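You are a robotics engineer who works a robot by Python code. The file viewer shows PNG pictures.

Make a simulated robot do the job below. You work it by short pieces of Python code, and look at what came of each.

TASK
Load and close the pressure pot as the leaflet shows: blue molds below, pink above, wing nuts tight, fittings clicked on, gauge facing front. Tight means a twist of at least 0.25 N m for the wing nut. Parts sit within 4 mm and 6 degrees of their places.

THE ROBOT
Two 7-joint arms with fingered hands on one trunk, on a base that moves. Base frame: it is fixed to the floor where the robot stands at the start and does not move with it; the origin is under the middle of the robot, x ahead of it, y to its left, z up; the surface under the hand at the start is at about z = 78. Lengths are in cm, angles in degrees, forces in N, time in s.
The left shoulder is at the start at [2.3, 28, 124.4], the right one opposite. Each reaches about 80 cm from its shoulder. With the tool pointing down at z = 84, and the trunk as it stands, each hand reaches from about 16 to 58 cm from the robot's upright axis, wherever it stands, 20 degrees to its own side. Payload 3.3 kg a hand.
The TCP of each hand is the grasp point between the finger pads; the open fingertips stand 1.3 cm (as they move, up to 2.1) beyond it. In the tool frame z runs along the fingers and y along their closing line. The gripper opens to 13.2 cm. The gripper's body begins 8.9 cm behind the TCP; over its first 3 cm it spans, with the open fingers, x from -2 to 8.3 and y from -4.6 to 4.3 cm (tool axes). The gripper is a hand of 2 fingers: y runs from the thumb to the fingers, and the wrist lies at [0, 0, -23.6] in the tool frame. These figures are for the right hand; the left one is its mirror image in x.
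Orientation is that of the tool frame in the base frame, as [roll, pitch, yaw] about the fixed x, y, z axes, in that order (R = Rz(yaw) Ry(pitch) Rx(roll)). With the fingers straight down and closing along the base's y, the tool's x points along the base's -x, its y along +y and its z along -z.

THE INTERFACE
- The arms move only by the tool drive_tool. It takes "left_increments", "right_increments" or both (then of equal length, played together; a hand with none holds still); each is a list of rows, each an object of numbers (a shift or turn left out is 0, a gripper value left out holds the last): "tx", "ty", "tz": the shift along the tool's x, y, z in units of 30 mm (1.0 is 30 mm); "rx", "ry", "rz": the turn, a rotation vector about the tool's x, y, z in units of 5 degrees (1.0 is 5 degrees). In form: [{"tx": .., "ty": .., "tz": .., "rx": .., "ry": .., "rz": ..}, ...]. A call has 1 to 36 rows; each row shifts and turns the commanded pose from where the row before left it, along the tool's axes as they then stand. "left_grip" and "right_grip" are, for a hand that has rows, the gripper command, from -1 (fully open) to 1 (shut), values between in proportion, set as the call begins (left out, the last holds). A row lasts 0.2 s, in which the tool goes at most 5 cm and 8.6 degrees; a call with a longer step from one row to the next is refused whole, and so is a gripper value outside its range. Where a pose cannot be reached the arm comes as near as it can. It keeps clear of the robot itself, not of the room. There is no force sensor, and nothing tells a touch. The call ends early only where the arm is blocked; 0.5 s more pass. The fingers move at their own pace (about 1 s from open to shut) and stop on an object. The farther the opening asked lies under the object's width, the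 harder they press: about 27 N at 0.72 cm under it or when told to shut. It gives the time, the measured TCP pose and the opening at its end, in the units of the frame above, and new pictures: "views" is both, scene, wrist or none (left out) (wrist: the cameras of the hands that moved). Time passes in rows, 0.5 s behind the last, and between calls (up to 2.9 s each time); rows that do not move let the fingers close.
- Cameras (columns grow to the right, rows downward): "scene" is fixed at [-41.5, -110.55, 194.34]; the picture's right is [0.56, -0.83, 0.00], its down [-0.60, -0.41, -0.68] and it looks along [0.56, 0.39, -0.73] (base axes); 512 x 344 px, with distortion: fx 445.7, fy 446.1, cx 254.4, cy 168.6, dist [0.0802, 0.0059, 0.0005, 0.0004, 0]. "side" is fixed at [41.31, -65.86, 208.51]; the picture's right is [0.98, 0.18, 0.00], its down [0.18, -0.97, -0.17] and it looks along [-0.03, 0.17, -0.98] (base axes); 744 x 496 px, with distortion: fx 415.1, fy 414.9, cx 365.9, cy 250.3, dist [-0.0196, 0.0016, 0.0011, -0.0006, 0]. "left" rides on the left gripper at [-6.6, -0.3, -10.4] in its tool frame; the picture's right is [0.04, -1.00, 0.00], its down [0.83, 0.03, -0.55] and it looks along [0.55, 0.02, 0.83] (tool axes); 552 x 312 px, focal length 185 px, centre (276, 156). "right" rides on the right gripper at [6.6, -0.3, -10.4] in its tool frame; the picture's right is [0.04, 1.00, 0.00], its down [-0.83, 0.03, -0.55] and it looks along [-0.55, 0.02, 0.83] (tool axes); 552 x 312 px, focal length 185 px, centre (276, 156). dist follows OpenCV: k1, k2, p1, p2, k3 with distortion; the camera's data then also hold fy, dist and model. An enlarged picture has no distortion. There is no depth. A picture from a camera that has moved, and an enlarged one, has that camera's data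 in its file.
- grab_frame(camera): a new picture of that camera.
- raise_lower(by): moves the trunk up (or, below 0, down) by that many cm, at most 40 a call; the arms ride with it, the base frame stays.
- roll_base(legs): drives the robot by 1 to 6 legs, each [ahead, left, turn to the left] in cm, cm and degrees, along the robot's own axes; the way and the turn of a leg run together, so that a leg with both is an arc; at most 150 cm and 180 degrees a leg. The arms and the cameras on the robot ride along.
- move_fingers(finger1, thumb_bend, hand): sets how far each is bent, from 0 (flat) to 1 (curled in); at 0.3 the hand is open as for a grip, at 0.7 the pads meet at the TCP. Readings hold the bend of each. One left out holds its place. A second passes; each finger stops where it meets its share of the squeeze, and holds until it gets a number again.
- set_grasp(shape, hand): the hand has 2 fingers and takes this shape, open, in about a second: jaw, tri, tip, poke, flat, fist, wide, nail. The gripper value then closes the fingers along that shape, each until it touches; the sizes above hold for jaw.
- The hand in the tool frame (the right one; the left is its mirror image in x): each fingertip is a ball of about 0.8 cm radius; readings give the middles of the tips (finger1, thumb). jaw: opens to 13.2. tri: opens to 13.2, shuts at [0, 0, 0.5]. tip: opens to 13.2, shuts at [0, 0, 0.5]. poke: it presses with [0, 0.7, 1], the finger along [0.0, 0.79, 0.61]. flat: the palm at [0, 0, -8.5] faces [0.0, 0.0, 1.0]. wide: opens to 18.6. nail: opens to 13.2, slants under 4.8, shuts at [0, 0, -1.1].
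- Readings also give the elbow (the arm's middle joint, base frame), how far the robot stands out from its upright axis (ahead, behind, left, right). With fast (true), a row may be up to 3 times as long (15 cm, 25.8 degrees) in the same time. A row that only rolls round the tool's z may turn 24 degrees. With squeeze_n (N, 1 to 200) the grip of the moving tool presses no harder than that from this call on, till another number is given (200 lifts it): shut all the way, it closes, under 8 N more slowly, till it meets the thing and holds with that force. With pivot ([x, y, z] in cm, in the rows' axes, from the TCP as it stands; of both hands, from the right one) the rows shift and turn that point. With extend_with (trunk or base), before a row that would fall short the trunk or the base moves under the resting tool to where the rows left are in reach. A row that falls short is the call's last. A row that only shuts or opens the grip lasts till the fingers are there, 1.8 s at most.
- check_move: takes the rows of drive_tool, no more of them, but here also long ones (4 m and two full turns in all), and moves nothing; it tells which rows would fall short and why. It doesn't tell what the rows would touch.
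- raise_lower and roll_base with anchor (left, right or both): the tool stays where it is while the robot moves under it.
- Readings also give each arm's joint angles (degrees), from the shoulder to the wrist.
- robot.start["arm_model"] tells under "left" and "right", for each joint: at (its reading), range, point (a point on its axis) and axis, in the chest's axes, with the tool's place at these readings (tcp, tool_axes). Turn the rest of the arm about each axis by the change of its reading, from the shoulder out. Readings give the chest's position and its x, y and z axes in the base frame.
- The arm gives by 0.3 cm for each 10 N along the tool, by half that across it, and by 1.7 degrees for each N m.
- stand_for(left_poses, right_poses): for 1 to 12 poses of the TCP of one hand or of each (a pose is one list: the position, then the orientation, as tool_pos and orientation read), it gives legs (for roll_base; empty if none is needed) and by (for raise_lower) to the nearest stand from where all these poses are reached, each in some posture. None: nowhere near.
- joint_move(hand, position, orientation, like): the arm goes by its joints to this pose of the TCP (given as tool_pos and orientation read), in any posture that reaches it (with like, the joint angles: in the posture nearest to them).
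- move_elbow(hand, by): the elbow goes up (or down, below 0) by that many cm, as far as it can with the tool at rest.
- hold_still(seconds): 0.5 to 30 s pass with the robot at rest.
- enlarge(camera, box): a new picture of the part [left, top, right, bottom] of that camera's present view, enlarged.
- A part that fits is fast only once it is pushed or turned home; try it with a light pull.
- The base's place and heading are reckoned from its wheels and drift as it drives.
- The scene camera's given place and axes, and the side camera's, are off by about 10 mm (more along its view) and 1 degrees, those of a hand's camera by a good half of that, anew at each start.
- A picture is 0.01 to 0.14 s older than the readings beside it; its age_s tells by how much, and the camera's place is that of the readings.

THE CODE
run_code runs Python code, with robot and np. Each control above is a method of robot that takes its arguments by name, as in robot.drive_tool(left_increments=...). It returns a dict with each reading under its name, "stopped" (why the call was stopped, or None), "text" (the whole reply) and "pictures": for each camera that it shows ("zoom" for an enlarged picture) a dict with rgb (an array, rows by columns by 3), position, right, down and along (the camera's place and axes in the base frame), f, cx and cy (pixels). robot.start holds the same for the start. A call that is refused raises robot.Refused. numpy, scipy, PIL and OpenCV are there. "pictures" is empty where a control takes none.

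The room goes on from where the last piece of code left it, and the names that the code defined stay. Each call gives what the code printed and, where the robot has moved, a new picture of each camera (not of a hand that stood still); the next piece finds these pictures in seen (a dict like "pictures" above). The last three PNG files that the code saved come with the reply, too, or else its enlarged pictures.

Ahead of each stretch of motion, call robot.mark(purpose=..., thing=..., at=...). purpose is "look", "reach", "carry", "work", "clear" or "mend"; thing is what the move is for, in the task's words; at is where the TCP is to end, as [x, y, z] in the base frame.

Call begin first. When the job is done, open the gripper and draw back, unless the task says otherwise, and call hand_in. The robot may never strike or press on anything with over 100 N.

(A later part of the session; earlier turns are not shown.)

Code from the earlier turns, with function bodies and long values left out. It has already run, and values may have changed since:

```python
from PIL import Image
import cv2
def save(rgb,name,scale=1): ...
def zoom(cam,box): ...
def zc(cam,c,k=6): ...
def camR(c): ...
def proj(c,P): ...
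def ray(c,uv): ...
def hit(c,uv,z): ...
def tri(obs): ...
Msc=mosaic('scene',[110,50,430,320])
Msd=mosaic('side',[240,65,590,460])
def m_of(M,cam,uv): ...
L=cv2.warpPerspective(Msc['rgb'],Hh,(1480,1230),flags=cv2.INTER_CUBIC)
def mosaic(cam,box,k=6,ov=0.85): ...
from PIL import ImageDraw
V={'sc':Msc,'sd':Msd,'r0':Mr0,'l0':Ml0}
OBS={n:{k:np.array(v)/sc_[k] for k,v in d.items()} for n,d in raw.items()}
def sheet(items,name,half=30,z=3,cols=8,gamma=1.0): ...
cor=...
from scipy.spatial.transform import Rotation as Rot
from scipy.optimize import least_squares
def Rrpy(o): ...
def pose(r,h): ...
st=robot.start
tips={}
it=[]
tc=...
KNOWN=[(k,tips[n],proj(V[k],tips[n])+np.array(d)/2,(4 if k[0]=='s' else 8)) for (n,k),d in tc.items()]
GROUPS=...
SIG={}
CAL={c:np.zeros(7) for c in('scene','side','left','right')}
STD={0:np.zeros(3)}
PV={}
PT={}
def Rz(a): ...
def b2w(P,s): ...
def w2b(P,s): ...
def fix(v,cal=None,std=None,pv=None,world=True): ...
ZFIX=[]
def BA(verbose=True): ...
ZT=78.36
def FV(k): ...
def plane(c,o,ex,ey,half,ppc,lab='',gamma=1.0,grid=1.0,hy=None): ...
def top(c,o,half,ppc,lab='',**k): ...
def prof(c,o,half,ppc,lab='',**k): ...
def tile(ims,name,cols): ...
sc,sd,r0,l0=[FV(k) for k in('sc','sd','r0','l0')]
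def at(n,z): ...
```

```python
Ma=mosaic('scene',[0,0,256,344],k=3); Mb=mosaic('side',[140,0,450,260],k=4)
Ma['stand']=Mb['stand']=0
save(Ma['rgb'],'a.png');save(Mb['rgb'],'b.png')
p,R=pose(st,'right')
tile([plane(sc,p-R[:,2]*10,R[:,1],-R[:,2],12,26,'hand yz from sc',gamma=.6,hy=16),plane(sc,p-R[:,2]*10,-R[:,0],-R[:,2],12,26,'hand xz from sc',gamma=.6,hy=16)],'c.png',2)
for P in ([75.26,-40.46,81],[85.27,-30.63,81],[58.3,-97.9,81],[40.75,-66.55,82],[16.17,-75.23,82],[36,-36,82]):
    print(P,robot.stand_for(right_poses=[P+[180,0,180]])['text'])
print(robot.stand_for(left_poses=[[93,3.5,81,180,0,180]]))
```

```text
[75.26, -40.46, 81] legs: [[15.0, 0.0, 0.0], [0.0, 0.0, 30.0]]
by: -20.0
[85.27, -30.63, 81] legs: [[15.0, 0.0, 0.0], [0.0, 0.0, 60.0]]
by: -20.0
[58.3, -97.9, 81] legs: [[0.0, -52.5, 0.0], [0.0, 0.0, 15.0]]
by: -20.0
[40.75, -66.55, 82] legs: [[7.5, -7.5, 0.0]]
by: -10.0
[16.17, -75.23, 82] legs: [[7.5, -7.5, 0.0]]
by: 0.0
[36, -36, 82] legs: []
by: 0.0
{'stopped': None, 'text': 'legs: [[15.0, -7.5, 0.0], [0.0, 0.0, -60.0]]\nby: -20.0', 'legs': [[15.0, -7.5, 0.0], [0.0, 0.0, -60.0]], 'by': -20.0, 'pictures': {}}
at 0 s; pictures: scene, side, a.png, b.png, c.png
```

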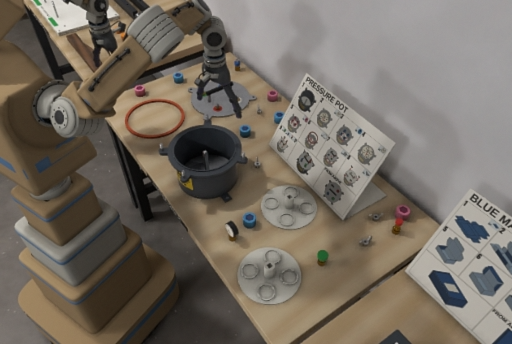

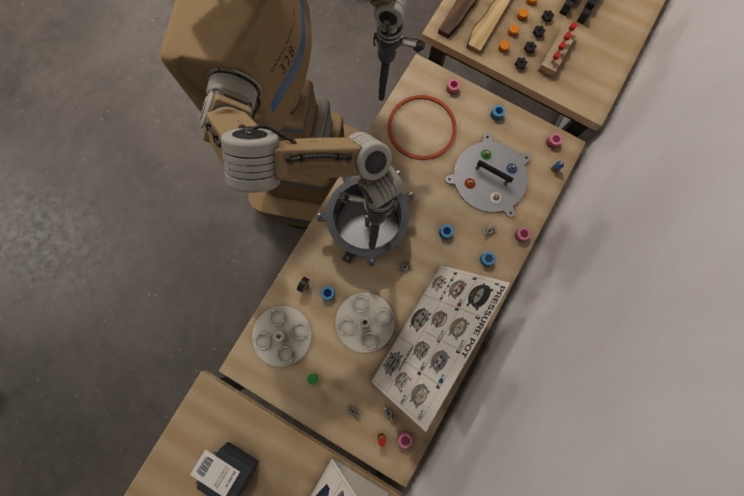

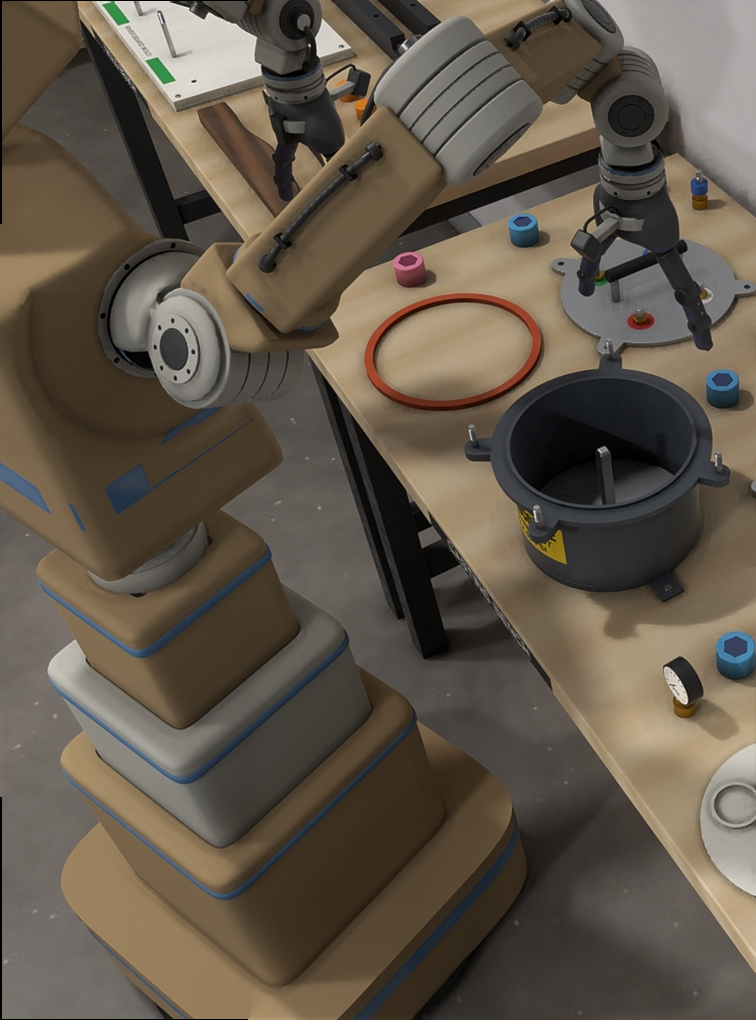

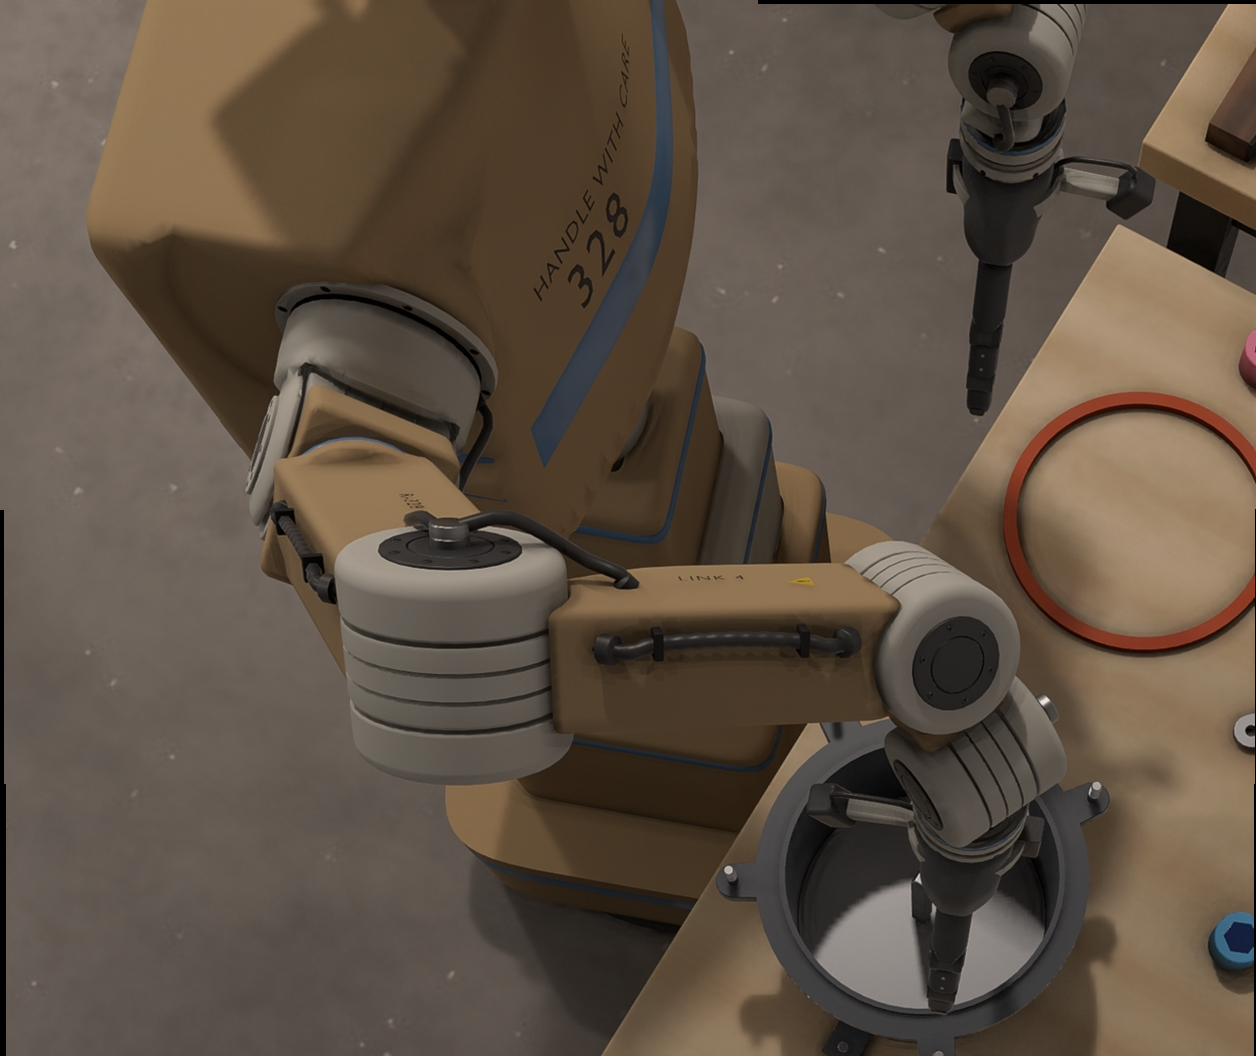

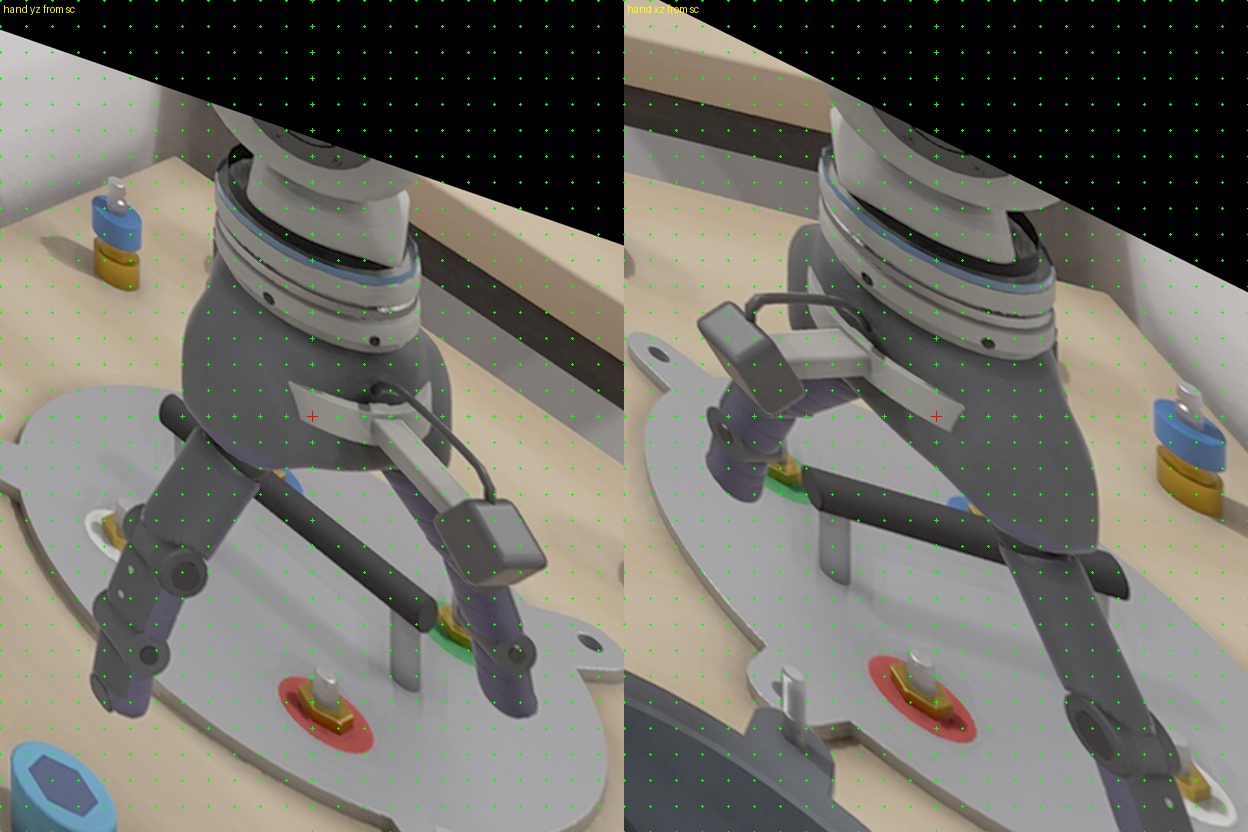

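```python
ma,mb=fix(Ma),fix(Mb)
print('top stage FR',tri([(ma,(270,553)),(mb,(665,540)),(l0,(938,540))]))
print('grey FR',tri([(ma,(347,637)),(l0,(948,412))]))
print('low FR',tri([(ma,(415,718)),(mb,(775,765)),(l0,(952,322))]))
print('top stage FL',tri([(mb,(703,360)),(l0,(733,542))]))
print('chest',tri([(ma,(283,455)),(mb,(560,540))]))
print('chest stripe',tri([(ma,(165,440)),(mb,(545,465))]))
def onplane(c,uv,ax,val):
    d=ray(c,uv);t=(val-c['position'][ax])/d[ax];return (c['position']+t*d).round(1)
for y in(-10,-13,-16): print(y,'chest bottom corners',onplane(ma,(283,455),1,y),onplane(ma,(115,580),1,y))
for y in(-20,-24,-27): print(y,'base corner',onplane(ma,(522,820),1,y))
TH=-20.0
C0=PT['post'].copy();C0[2]=0
def uv_(P): return ((np.asarray(P,float)-C0)@Rz(TH))
def xy_(u,v,z): return np.array([u,v,z])@Rz(TH).T+C0
print('table corners',[uv_(hit(sd,np.array(q)/.6,ZT)).round(1) for q in[(697,4),(1318,318),(2,1150),(705,1490),(530,272)]])
print('leg foot',hit(ma,(432,655),0).round(1),uv_(hit(ma,(432,655),0)).round(1))
print('apron sign',[uv_(onplane(sc,np.array(q)/.75,2,72)).round(1) for q in[(208,585),(393,840)]])
print('studs',[ (n,uv_(PT[n]).round(2)) for n in('SFL','SFR','SBR','SBL')])
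print([ (n,uv_(PT[n]).round(1)) for n in PT])
save(sd['rgb'],'x.png')
tile([top(sd,[74,-12,78.96],16,22.5,'lid'),top(sd,[49,-1,ZT+.6],16,22.5,'gasket'),prof(sc,[72,-12,ZT+3],10,36,'lid prof',hy=10),plane(sc,[74,-12,ZT+3],Rz(TH)[:,0],[0,0,1],10,36,'lid uz')],'a.png',2)
tile([top(sd,[21.5,-58,ZT+5],4,90,'gauge'),prof(sc,[21.5,-58,ZT+3],4,90,'gauge')],'b.png',2)
```

```text
top stage FR (array([ 9.14130705, -9.02875467, 80.81645103]), array([0.24, 0.51, 0.4 ]))
grey FR (array([ 12.31577169, -12.50361887,  64.20344652]), array([0.09, 0.09]))
low FR (array([ 16.18751283, -15.68447197,  45.45245709]), array([0.38, 0.87, 0.57]))
top stage FL (array([ 9.02109502,  8.44772041, 80.17632382]), array([0.71, 0.71]))
chest (array([  8.23922451, -20.46152424, 103.26123255]), array([0.09, 0.09]))
chest stripe (array([  4.00445752, -12.50131904, 102.91707069]), array([2.71, 2.71]))
-10 chest bottom corners [ 14.  -10.   92.6] [ -7.5 -10.   92.7]
-13 chest bottom corners [ 12.4 -13.   95.6] [ -8.5 -13.   95.7]
-16 chest bottom corners [ 10.7 -16.   98.6] [ -9.5 -16.   98.8]
-20 base corner [ 25.4 -20.    9.5]
-24 base corner [ 22.5 -24.   17.6]
-27 base corner [ 20.3 -27.   23.8]
table corners [array([-16.3,  60.8,  78.4]), array([49.1, 61.6, 78.4]), array([-15.2, -62.1,  78.4]), array([ 49.1, -55.6,  78.4]), array([-16.4,  28.8,  78.4])]
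leg foot [44.5 20.2  0. ] [-11.3  55.9   0. ]
apron sign [array([-15.7,  19.1,  72. ]), array([-15.7, -12.2,  72. ])]
studs [('SFL', array([-11.66,   7.37,  94.58])), ('SFR', array([-11.7 ,  -7.27,  94.61])), ('SBR', array([  7.86, -11.28,  94.6 ])), ('SBL', array([ 7.89, 11.24, 94.6 ]))]
[('P1', array([ 1. , 56.4, 81.4])), ('B1', array([18.5, 55.4, 81.4])), ('P3', array([44.4, 22. , 81.4])), ('B2', array([22.9, 10.5, 81.4])), ('B3', array([38.3,  9.3, 81.4])), ('B4', array([  0.4, -25.1,  81.4])), ('P4', array([ 42. , -50.5,  81.4])), ('SFL', array([-11.7,   7.4,  94.6])), ('SFR', array([-11.7,  -7.3,  94.6])), ('SBR', array([  7.9, -11.3,  94.6])), ('SBL', array([ 7.9, 11.2, 94.6])), ('post', array([ 0. ,  0. , 90.4])), ('T1', array([ 14.8, -27. ,  83.3])), ('T2', array([ -5.3, -43.6,  83.3])), ('Lg', array([19.5, 46.5, 79. ])), ('Lw', array([38. , 26.9, 79. ])), ('Lr', array([15.5, 26.9, 79. ])), ('cTL', array([ 4.160e+01, -1.000e-01,  1.046e+02])), ('cBL', array([26.7,  0.4, 78.6])), ('cBR', array([ 25.3, -41.4,  78.6])), ('cTR', array([ 40.3, -41.9, 104.6])), ('N1', array([34.8, 18. , 79.4])), ('N2', array([17. , -5.9, 79.4])), ('N3', array([ 34.4, -46.7,  79.4])), ('N4', array([ 24.9, -51.5,  79.4])), ('foot', array([ -0. , -12.4,  78.9])), ('Fg', array([  9.8, -48.9,  82.7])), ('Fr', array([ 35.9, -53.6,  83.9])), ('Fb', array([44. , 47.9, 84.3]))]
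at 0 s; pictures: a.png, b.png
```

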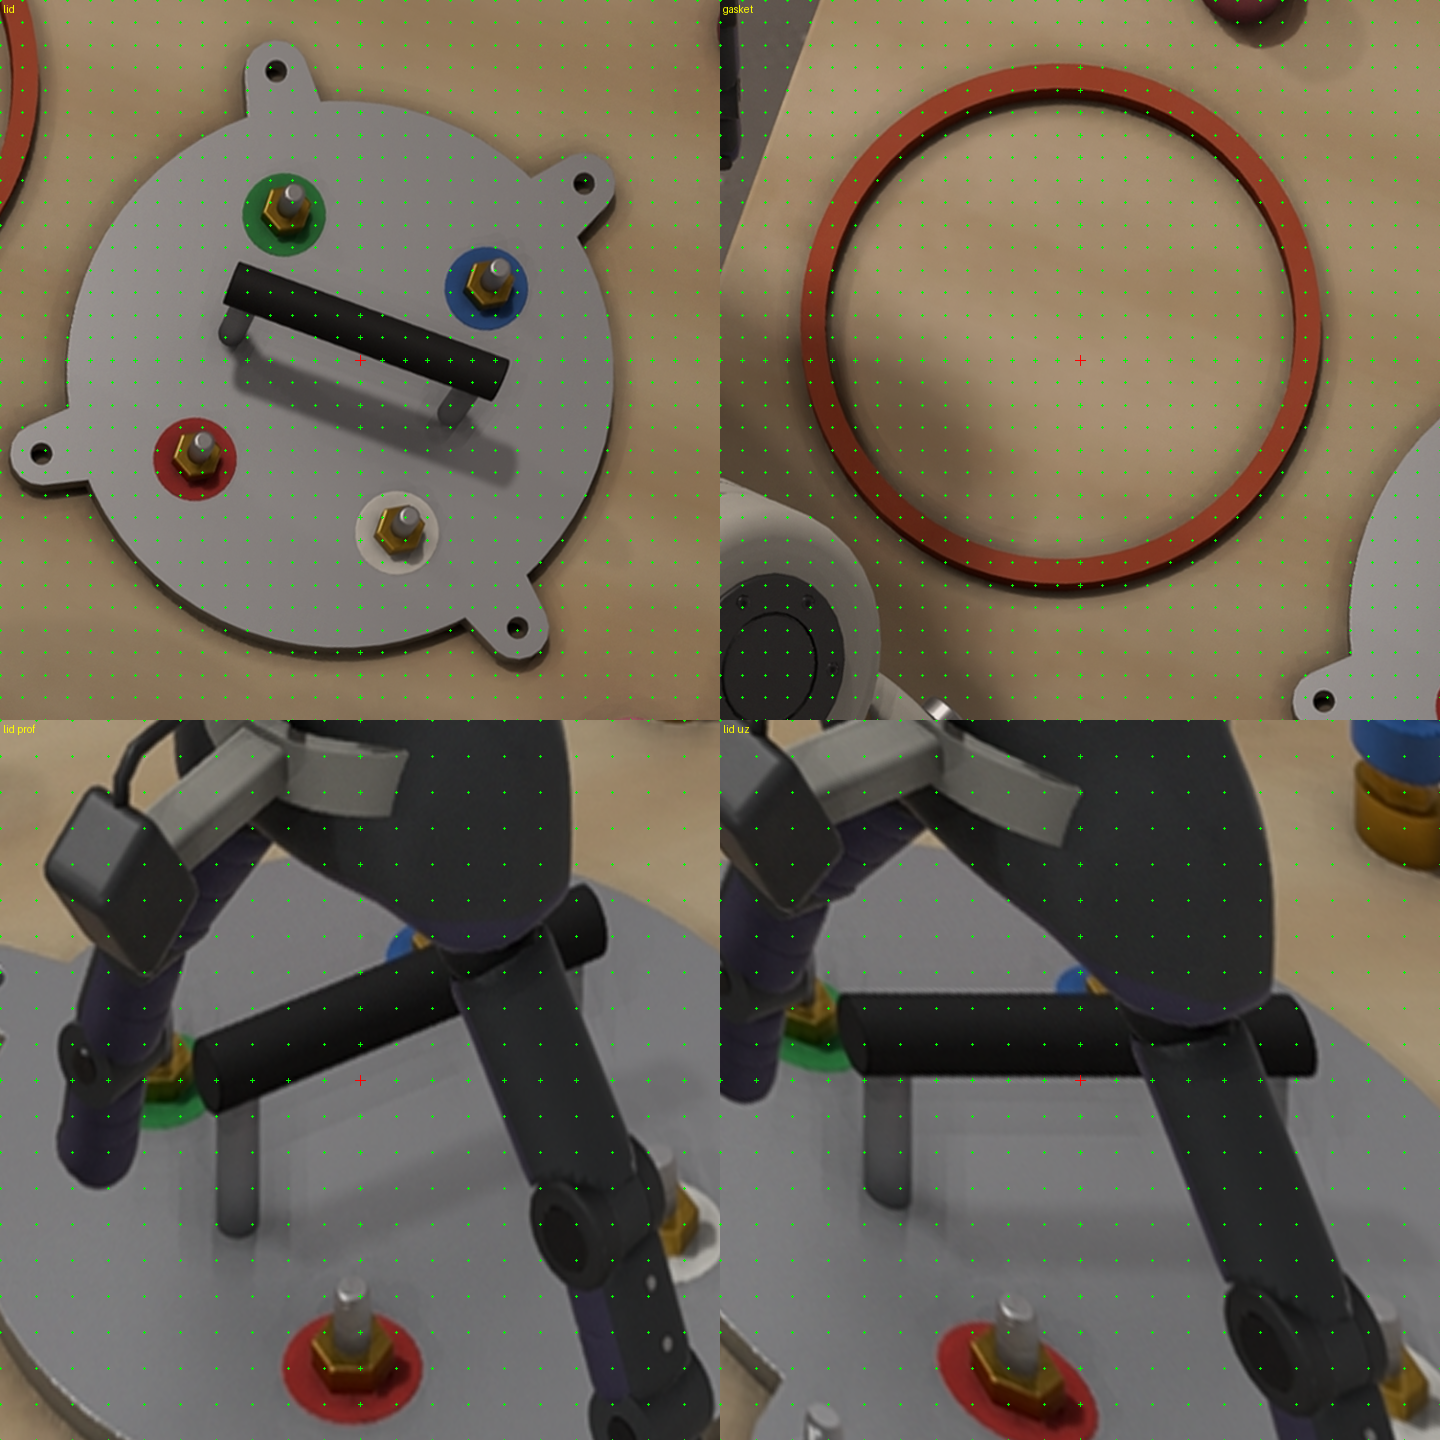

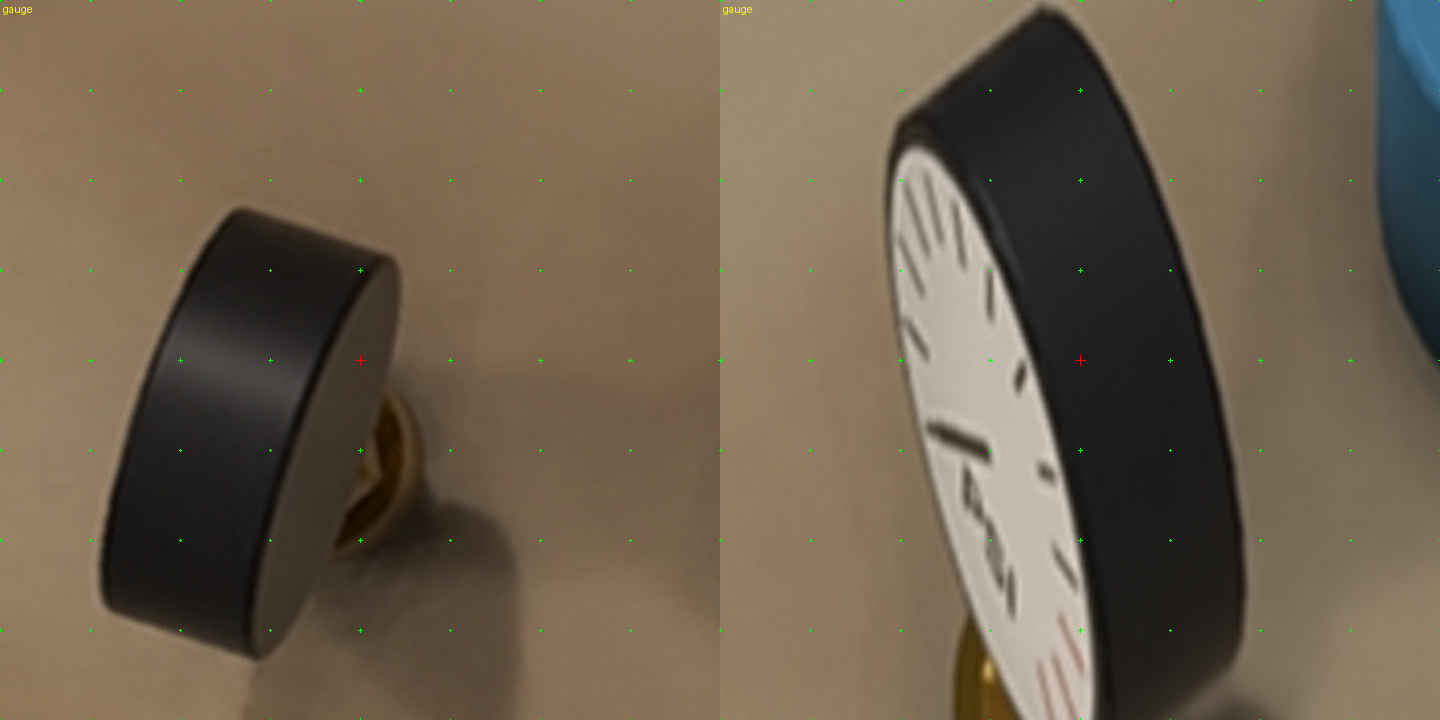

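```python
AM=robot.start['arm_model']
def _rot(a,t):
    K=np.array([[0,-a[2],a[1]],[a[2],0,-a[0]],[-a[1],a[0],0]]);return np.eye(3)+np.sin(t)*K+(1-np.cos(t))*K@K
ARM={}
for h in AM:
    m=AM[h];ax=np.array(m['axis']);ax/=np.linalg.norm(ax,axis=1,keepdims=True)
    Rt=np.array(m['tool_axes']).T;U,_,Wt=np.linalg.svd(Rt)
    ARM[h]=dict(at=np.array(m['at']),lo=np.array(m['range'])[:,0],hi=np.array(m['range'])[:,1],pt=np.array(m['point']),ax=ax,tcp=np.array(m['tcp']),R=U@Wt)
def fk(h,q):
    m=ARM[h];R=np.eye(3);t=np.zeros(3);P=[];A=[]
    for i in range(7):
        p=R@m['pt'][i]+t;a=R@m['ax'][i];P.append(p);A.append(a)
        Q=_rot(a,np.radians(q[i]-m['at'][i]));R=Q@R;t=Q@(t-p)+p
    return R@m['tcp']+t,R@m['R'],np.array(P),np.array(A)
def ik(h,p,R,q0,it=60,center=0.0):
    m=ARM[h];q=np.array(q0,float);mid=(m['lo']+m['hi'])/2;rg=(m['hi']-m['lo'])/2
    for k in range(it):
        pp,RR,P,A=fk(h,q)
        e=np.r_[p-pp,20*Rot.from_matrix(R@RR.T).as_rotvec()]
        if np.linalg.norm(e)<0.02 and (center==0 or k>it-3): break
        J=np.vstack([np.cross(A,pp-P).T,20*A.T])
        n=np.linalg.norm(e); e2=e*min(1,8/max(n,1e-9))
        w=np.ones(7)
        for _ in range(2):
            Jw=J*w;Ji=Jw.T@np.linalg.inv(Jw@Jw.T+1.0*np.eye(6));dq=w*(Ji@e2)
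            if center and k<it-8:
                g=-((q-mid)/rg)**5*center; dq+=w*((np.eye(7)-Ji@Jw)@g)
            qn=q+np.degrees(dq);b=(qn<m['lo'])|(qn>m['hi'])
            if not b.any(): break
            w[b]=0
        q=np.clip(qn,m['lo'],m['hi'])
    pp,RR,P,A=fk(h,q)
    return q,np.linalg.norm(np.r_[p-pp,20*Rot.from_matrix(R@RR.T).as_rotvec()])
def chest(r): return np.array(r['chest position']),np.array(r['chest axes']).T
cp,cR=chest(st)
for h in ARM:
    p,R,P,A=fk(h,ARM[h]['at']);print(h,(cp+cR@p).round(2),(cp+cR@P[3]).round(2),np.linalg.norm(P[3]-P[1]),np.linalg.norm(P[5]-P[3]))
    print([ (e,round(float(np.linalg.norm(fk(h,[0,0,0,e,0,0,0])[2][5]-fk(h,[0,0,0,e,0,0,0])[2][1])),1)) for e in(2,10,20,30,45,60,90,120,144)])
    for q in([0,0,0,2,0,0,0],[90,0,0,2,0,0,0],[0,90,0,2,0,0,0],[0,0,0,90,0,0,0],[0,0,0,90,0,90,0]):
        p,R,P,A=fk(h,q);print(q,P[3].round(0),P[5].round(0),p.round(0),R[:,0].round(1))
# tool orientation: camera direction psi (deg, azimuth of the camera side), lean>0: hand leans toward the camera side
def Rtool(h,psi,lean=0,roll=0):
    cx=np.array([np.cos(np.radians(psi)),np.sin(np.radians(psi)),0]);z=np.array([0,0,-1.])
    x=cx if h=='right' else -cx
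    R=np.array([x,np.cross(z,x),z]).T
    return _rot(np.cross([0,0,1.],cx),np.radians(lean))@R
print(Rtool('right',180).round(2),Rtool('left',0).round(2),Rtool('right',180,20)[:,2])
zz=zc('scene',(333,134));zz2=zc('side',(443,360));
tile([Image.fromarray(L[230:440,810:1030]).resize((880,840),Image.BICUBIC),Image.fromarray(L[560:770,130:350]).resize((880,840),Image.BICUBIC)],'a.png',2)
```

```text
left [ 3.4290e+01 -3.0000e-02  1.0825e+02] [ 25.44  19.58 140.19] 29.2564351895442 23.030994333723417
[(2, 56.1), (10, 56.3), (20, 56.1), (30, 55.6), (45, 53.9), (60, 51.3), (90, 43.6), (120, 33.0), (144, 22.8)]
[0, 0, 0, 2, 0, 0, 0] [  4.  28. -29.] [  3.  28. -56.] [  4.  28. -80.] [ 0.  1. -0.]
[90, 0, 0, 2, 0, 0, 0] [31. 28.  3.] [58. 28.  1.] [81. 28.  2.] [ 0.  1. -0.]
[0, 90, 0, 2, 0, 0, 0] [ 4. 57. -0.] [ 2. 84. -0.] [  3. 108.  -0.] [-0.  0.  1.]
[0, 0, 0, 90, 0, 0, 0] [  4.  28. -29.] [ 31.  28. -32.] [ 55.  28. -32.] [ 0.  1. -0.]
[0, 0, 0, 90, 0, 90, 0] [  4.  28. -29.] [ 31.  28. -32.] [31. 28. -8.] [ 0.  1. -0.]
right [ 38.92 -40.64 109.98] [ 17.23 -43.57 144.19] 29.259921394289492 24.24293092841705
[(2, 56.1), (10, 56.3), (20, 56.1), (30, 55.6), (45, 53.9), (60, 51.3), (90, 43.6), (120, 33.0), (144, 22.8)]
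[0, 0, 0, 2, 0, 0, 0] [  4. -28. -29.] [  3. -28. -56.] [  4. -28. -80.] [ 0.  1. -0.]
[90, 0, 0, 2, 0, 0, 0] [ 31. -28.   3.] [ 58. -28.   1.] [ 81. -28.   2.] [-0.  1. -0.]
[0, 90, 0, 2, 0, 0, 0] [  4. -57.   0.] [  3. -84.   0.] [   3. -107.    0.] [ 0. -0. -1.]
[0, 0, 0, 90, 0, 0, 0] [  4. -28. -29.] [ 31. -28. -32.] [ 55. -28. -32.] [ 0.  1. -0.]
[0, 0, 0, 90, 0, 90, 0] [  4. -28. -29.] [ 31. -28. -32.] [ 31. -28.  -8.] [ 0.  1. -0.]
[[-1.  0.  0.]
 [ 0.  1.  0.]
 [ 0.  0. -1.]] [[-1.  0.  0.]
 [ 0.  1.  0.]
 [ 0.  0. -1.]] [ 3.42020143e-01 -4.18853874e-17 -9.39692621e-01]
at 0 s; pictures: a.png
```

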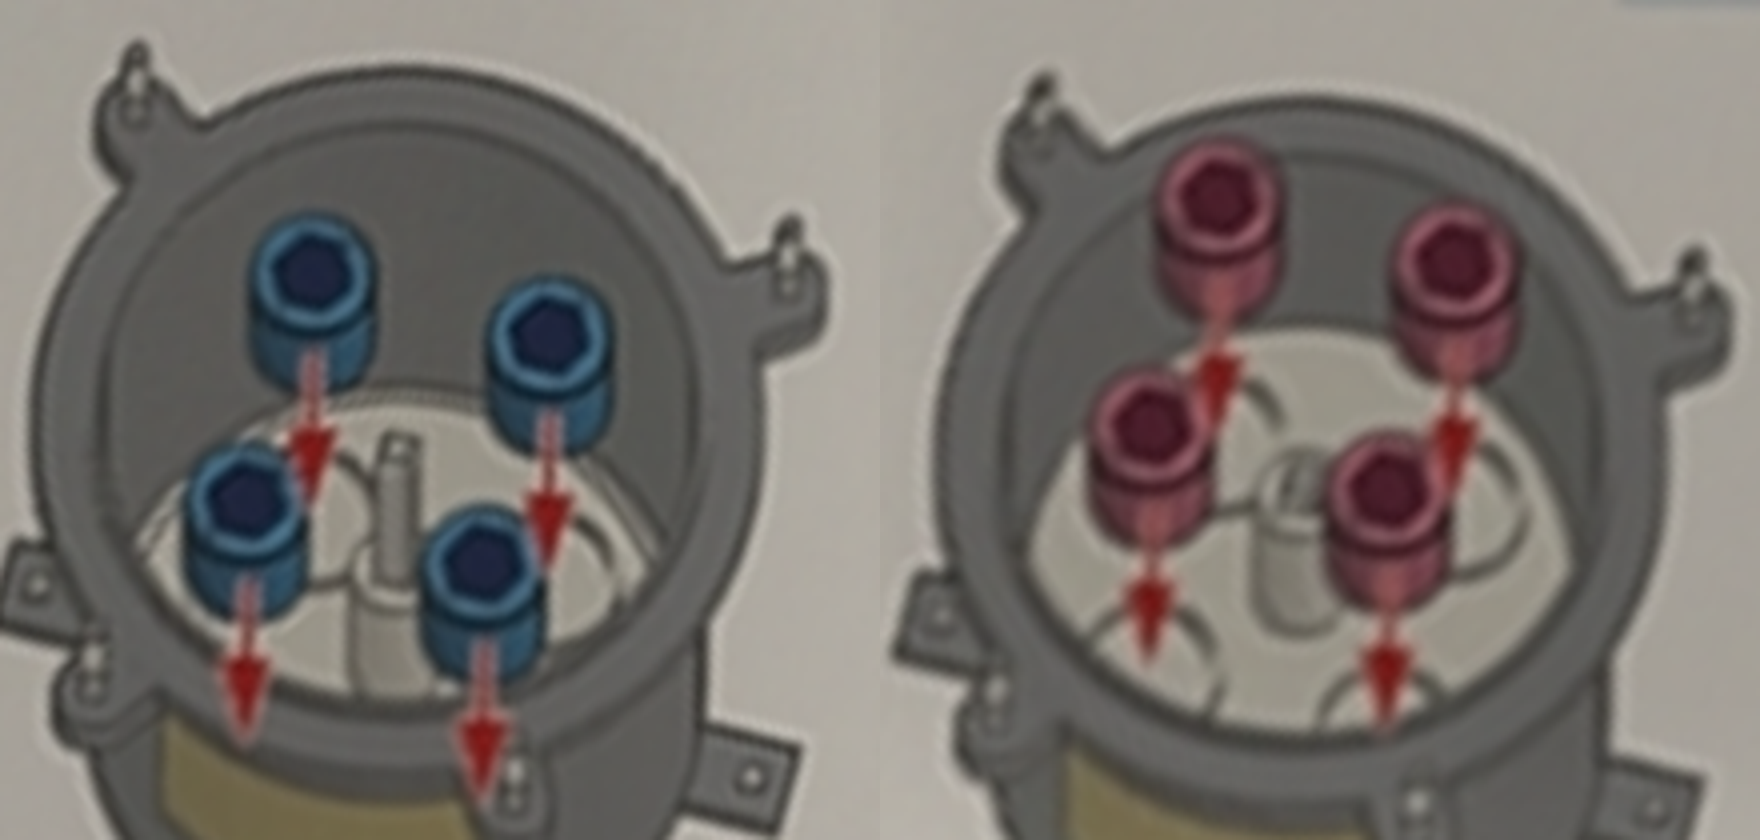

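```python
TL,BL,BR,TR=PT['cTL'],PT['cBL'],PT['cBR'],PT['cTR']
ex=(TR-TL+BR-BL)/2;ey=(TL-BL+TR-BR)/2;Wd,Hd=np.linalg.norm(ex),np.linalg.norm(ey);ex/=Wd;ey/=Hd
print(Wd,Hd)
def lp(x,y): return TL+ex*(x-54)/(1447-54)*Wd-ey*(y-30)/(1205-30)*Hd
tile([plane(c,lp(*q),ex,ey,2.5,90,gamma=.7,grid=0) for q in[(910,340),(235,655),(1045,185)] for c in(sc,sd,r0)],'a.png',3)
# remaining points
OBS['P2']={'sd':np.array([1211,302])/.6}
def hexang(c,P):
    im=np.array(top(c,P,2.5,60,grid=0)).astype(float); g=im.sum(2)
    n=g.shape[0];yy,xx=np.mgrid[:n,:n];x=(xx-n/2)/60;y=(n/2-yy)/60;r=np.hypot(x,y)
    th=(np.median(g[r<0.8])+np.median(g[(r>1.55)&(r<1.75)]))/2
    m=((g<th)&(r<1.8)).astype(np.uint8);k,lab=cv2.connectedComponents(m);m=lab==lab[n//2,n//2]
    z=(x+1j*y)[m];c0=z.mean();return np.array([c0.real,c0.imag]),np.degrees(np.angle(((z-c0)**6).sum()))/6
PT2={'P2':hit(sd,OBS['P2']['sd'],81.36)}
HEX={}
for n in['B1','B2','B3','B4','P1','P2','P3','P4']:
    P=PT.get(n,PT2.get(n));d,a=hexang(sd,P);HEX[n]=a;print(n,P.round(2),d.round(2),round(a-TH,1))
    if n=='P2': PT2[n][:2]+=d
print(uv_(PT2['P2']))
```

```text
41.824962706950224 29.993987626753437
B1 [72.41  9.64 81.36] [-0.    0.01] 29.0
B2 [ 61.16 -34.07  81.36] [-0.02  0.  ] 22.0
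B3 [ 75.26 -40.46  81.36] [ 0. -0.] 28.8
B4 [ 27.85 -59.87  81.36] [-0.01  0.  ] -7.2
P1 [56.25 16.51 81.37] [ 0.01 -0.01] 47.7
P2 [92.18  3.12 81.36] [-0.01 -0.02] 28.0
P3 [ 85.27 -30.63  81.36] [-0.02  0.01] 5.9
P4 [ 58.3  -97.92  81.36] [ 0. -0.] 49.7
[39.30559493 56.04662356 81.36      ]
at 0 s; pictures: a.png
```

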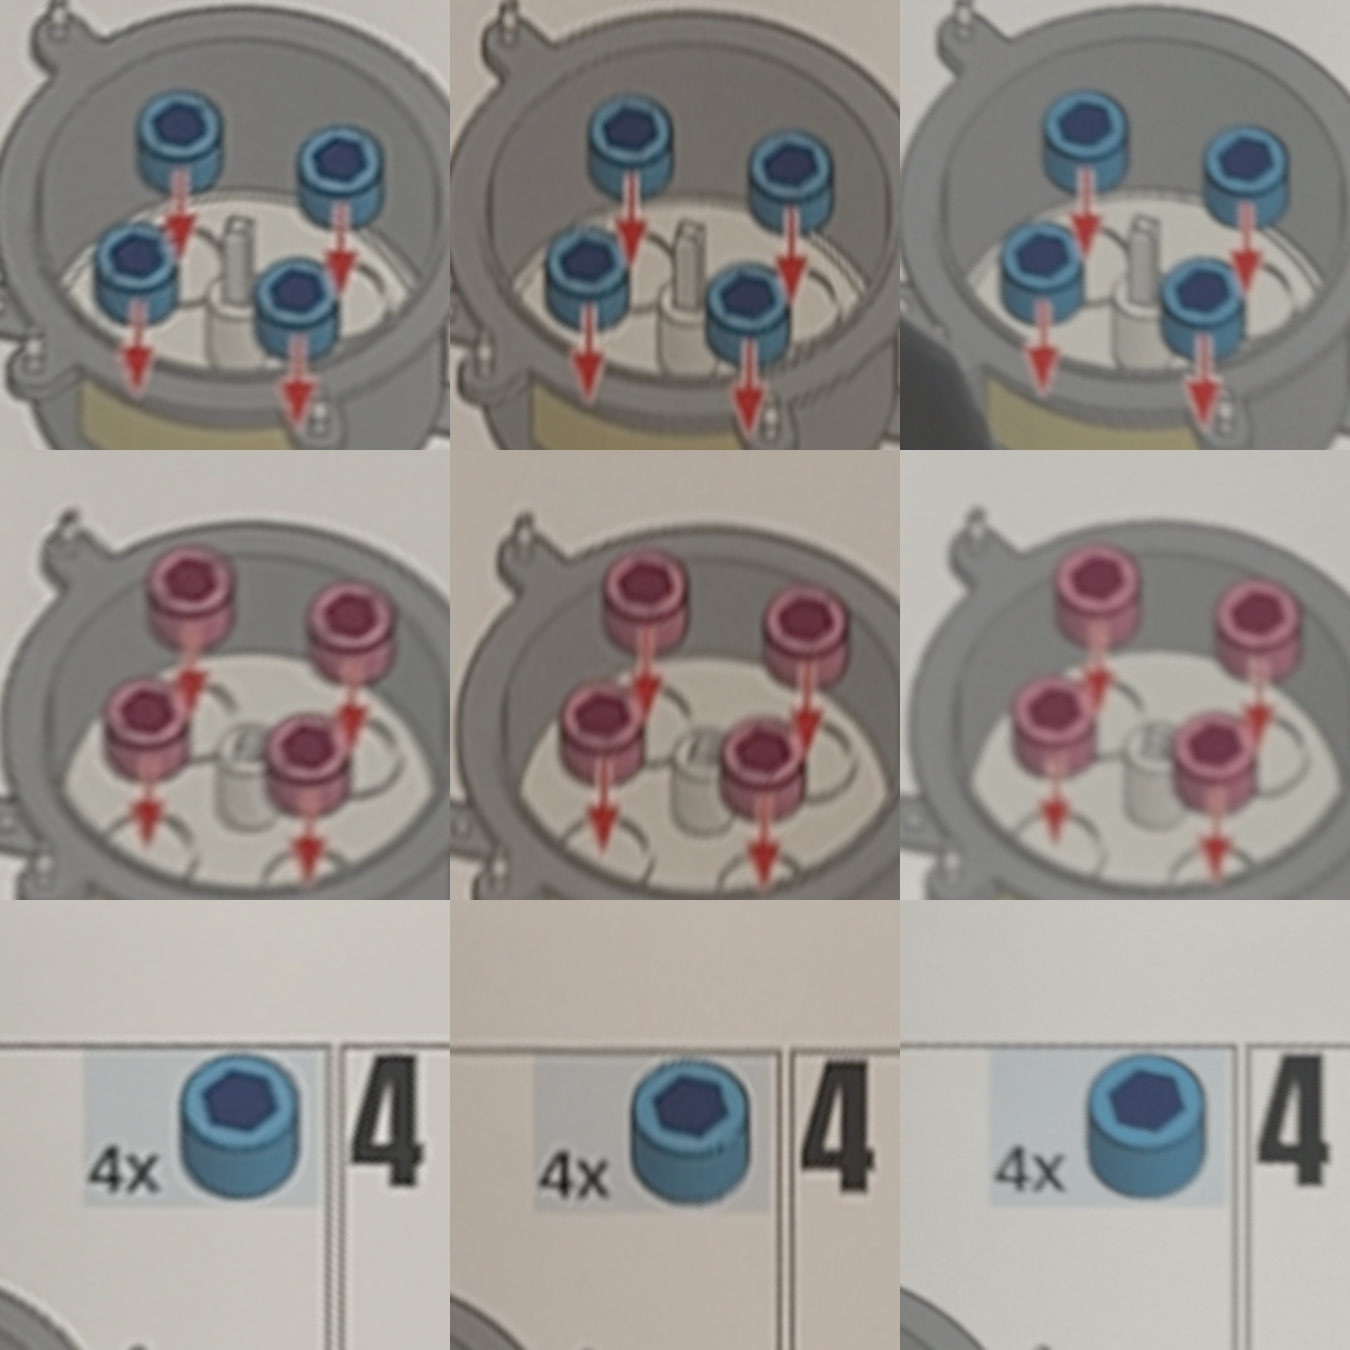

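```python
for q in[(470,830),(500,808),(600,787),(830,772),(1030,778),(1100,790)]:
    print(q,[onplane(l0,q,0,x) for x in(10,12,14)])
for q in[(690,60),(697,170),(688,270),(660,370),(620,465),(575,530)]:
    print(q,[onplane(mb,q,1,y) for y in(6,0,-6,-12)])
def overlay(c,lines,scale=1,box=None):
    im=Image.fromarray(c['rgb']).copy();d=ImageDraw.Draw(im)
    for P,col in lines:
        P=np.asarray(P,float)
        if ((P-c['position'])@c['along']).min()<1: continue
        uv=proj(c,P);d.line([tuple(x) for x in uv],fill=col,width=1)
    if box: im=im.crop(box)
    return im.resize((int(im.width*scale),int(im.height*scale)))
def rect(x0,x1,y,z): return [(x0,-y,z),(x1,-y,z),(x1,y,z),(x0,y,z),(x0,-y,z)]
Ls=[(rect(-9.5,12,14,97),'red'),(rect(-12,14,17,110),'yellow'),(rect(-12,14,21,124),'lime'),(rect(-9.5,9.5,9.5,81),'cyan'),(rect(-13,13,13,64),'cyan'),(rect(-26,26,24,18),'cyan')]
tile([overlay(ma,Ls),overlay(mb,Ls,box=(0,0,950,1020))],'a.png',2)
overlay(l0,Ls,0.7).save('b.png')
```

```text
(470, 830) [array([ 10. ,  19.1, 104.2]), array([ 12. ,  17.8, 105.1]), array([ 14. ,  16.5, 105.9])]
(500, 808) [array([ 10. ,  18. , 103.1]), array([ 12. ,  16.8, 104.1]), array([ 14. ,  15.6, 105. ])]
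(600, 787) [array([ 10. ,  13. , 102.1]), array([ 12. ,  12.1, 103.1]), array([ 14. ,  11.2, 104.1])]
(830, 772) [array([ 10. ,   0.3, 101.4]), array([ 12. ,   0.2, 102.5]), array([1.400e+01, 1.000e-01, 1.035e+02])]
(1030, 778) [array([ 10. , -10.6, 101.9]), array([ 12. , -10. , 102.9]), array([ 14. ,  -9.4, 103.9])]
(1100, 790) [array([ 10. , -14.1, 102.6]), array([ 12. , -13.2, 103.6]), array([ 14. , -12.4, 104.5])]
(690, 60) [array([ 13.8,   6. , 117.5]), array([ 16.1,   0. , 125.1]), array([ 18.4,  -6. , 132.7]), array([ 20.7, -12. , 140.2])]
(697, 170) [array([ 12.9,   6. , 107.1]), array([ 15.2,   0. , 115.5]), array([ 17.6,  -6. , 124. ]), array([ 20. , -12. , 132.4])]
(688, 270) [array([10.6,  6. , 95.4]), array([ 13.1,   0. , 104.8]), array([ 15.7,  -6. , 114.2]), array([ 18.2, -12. , 123.6])]
(660, 370) [array([ 6.1,  6. , 80.4]), array([ 9. ,  0. , 91.1]), array([ 11.9,  -6. , 101.7]), array([ 14.8, -12. , 112.4])]
(620, 465) [array([-0.7,  6. , 62.1]), array([ 2.8,  0. , 74.3]), array([ 6.2, -6. , 86.5]), array([  9.7, -12. ,  98.6])]
(575, 530) [array([-8.6,  6. , 45.8]), array([-4.4,  0. , 59.4]), array([-0.3, -6. , 72.9]), array([  3.9, -12. ,  86.4])]
at 0 s; pictures: a.png, b.png
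```

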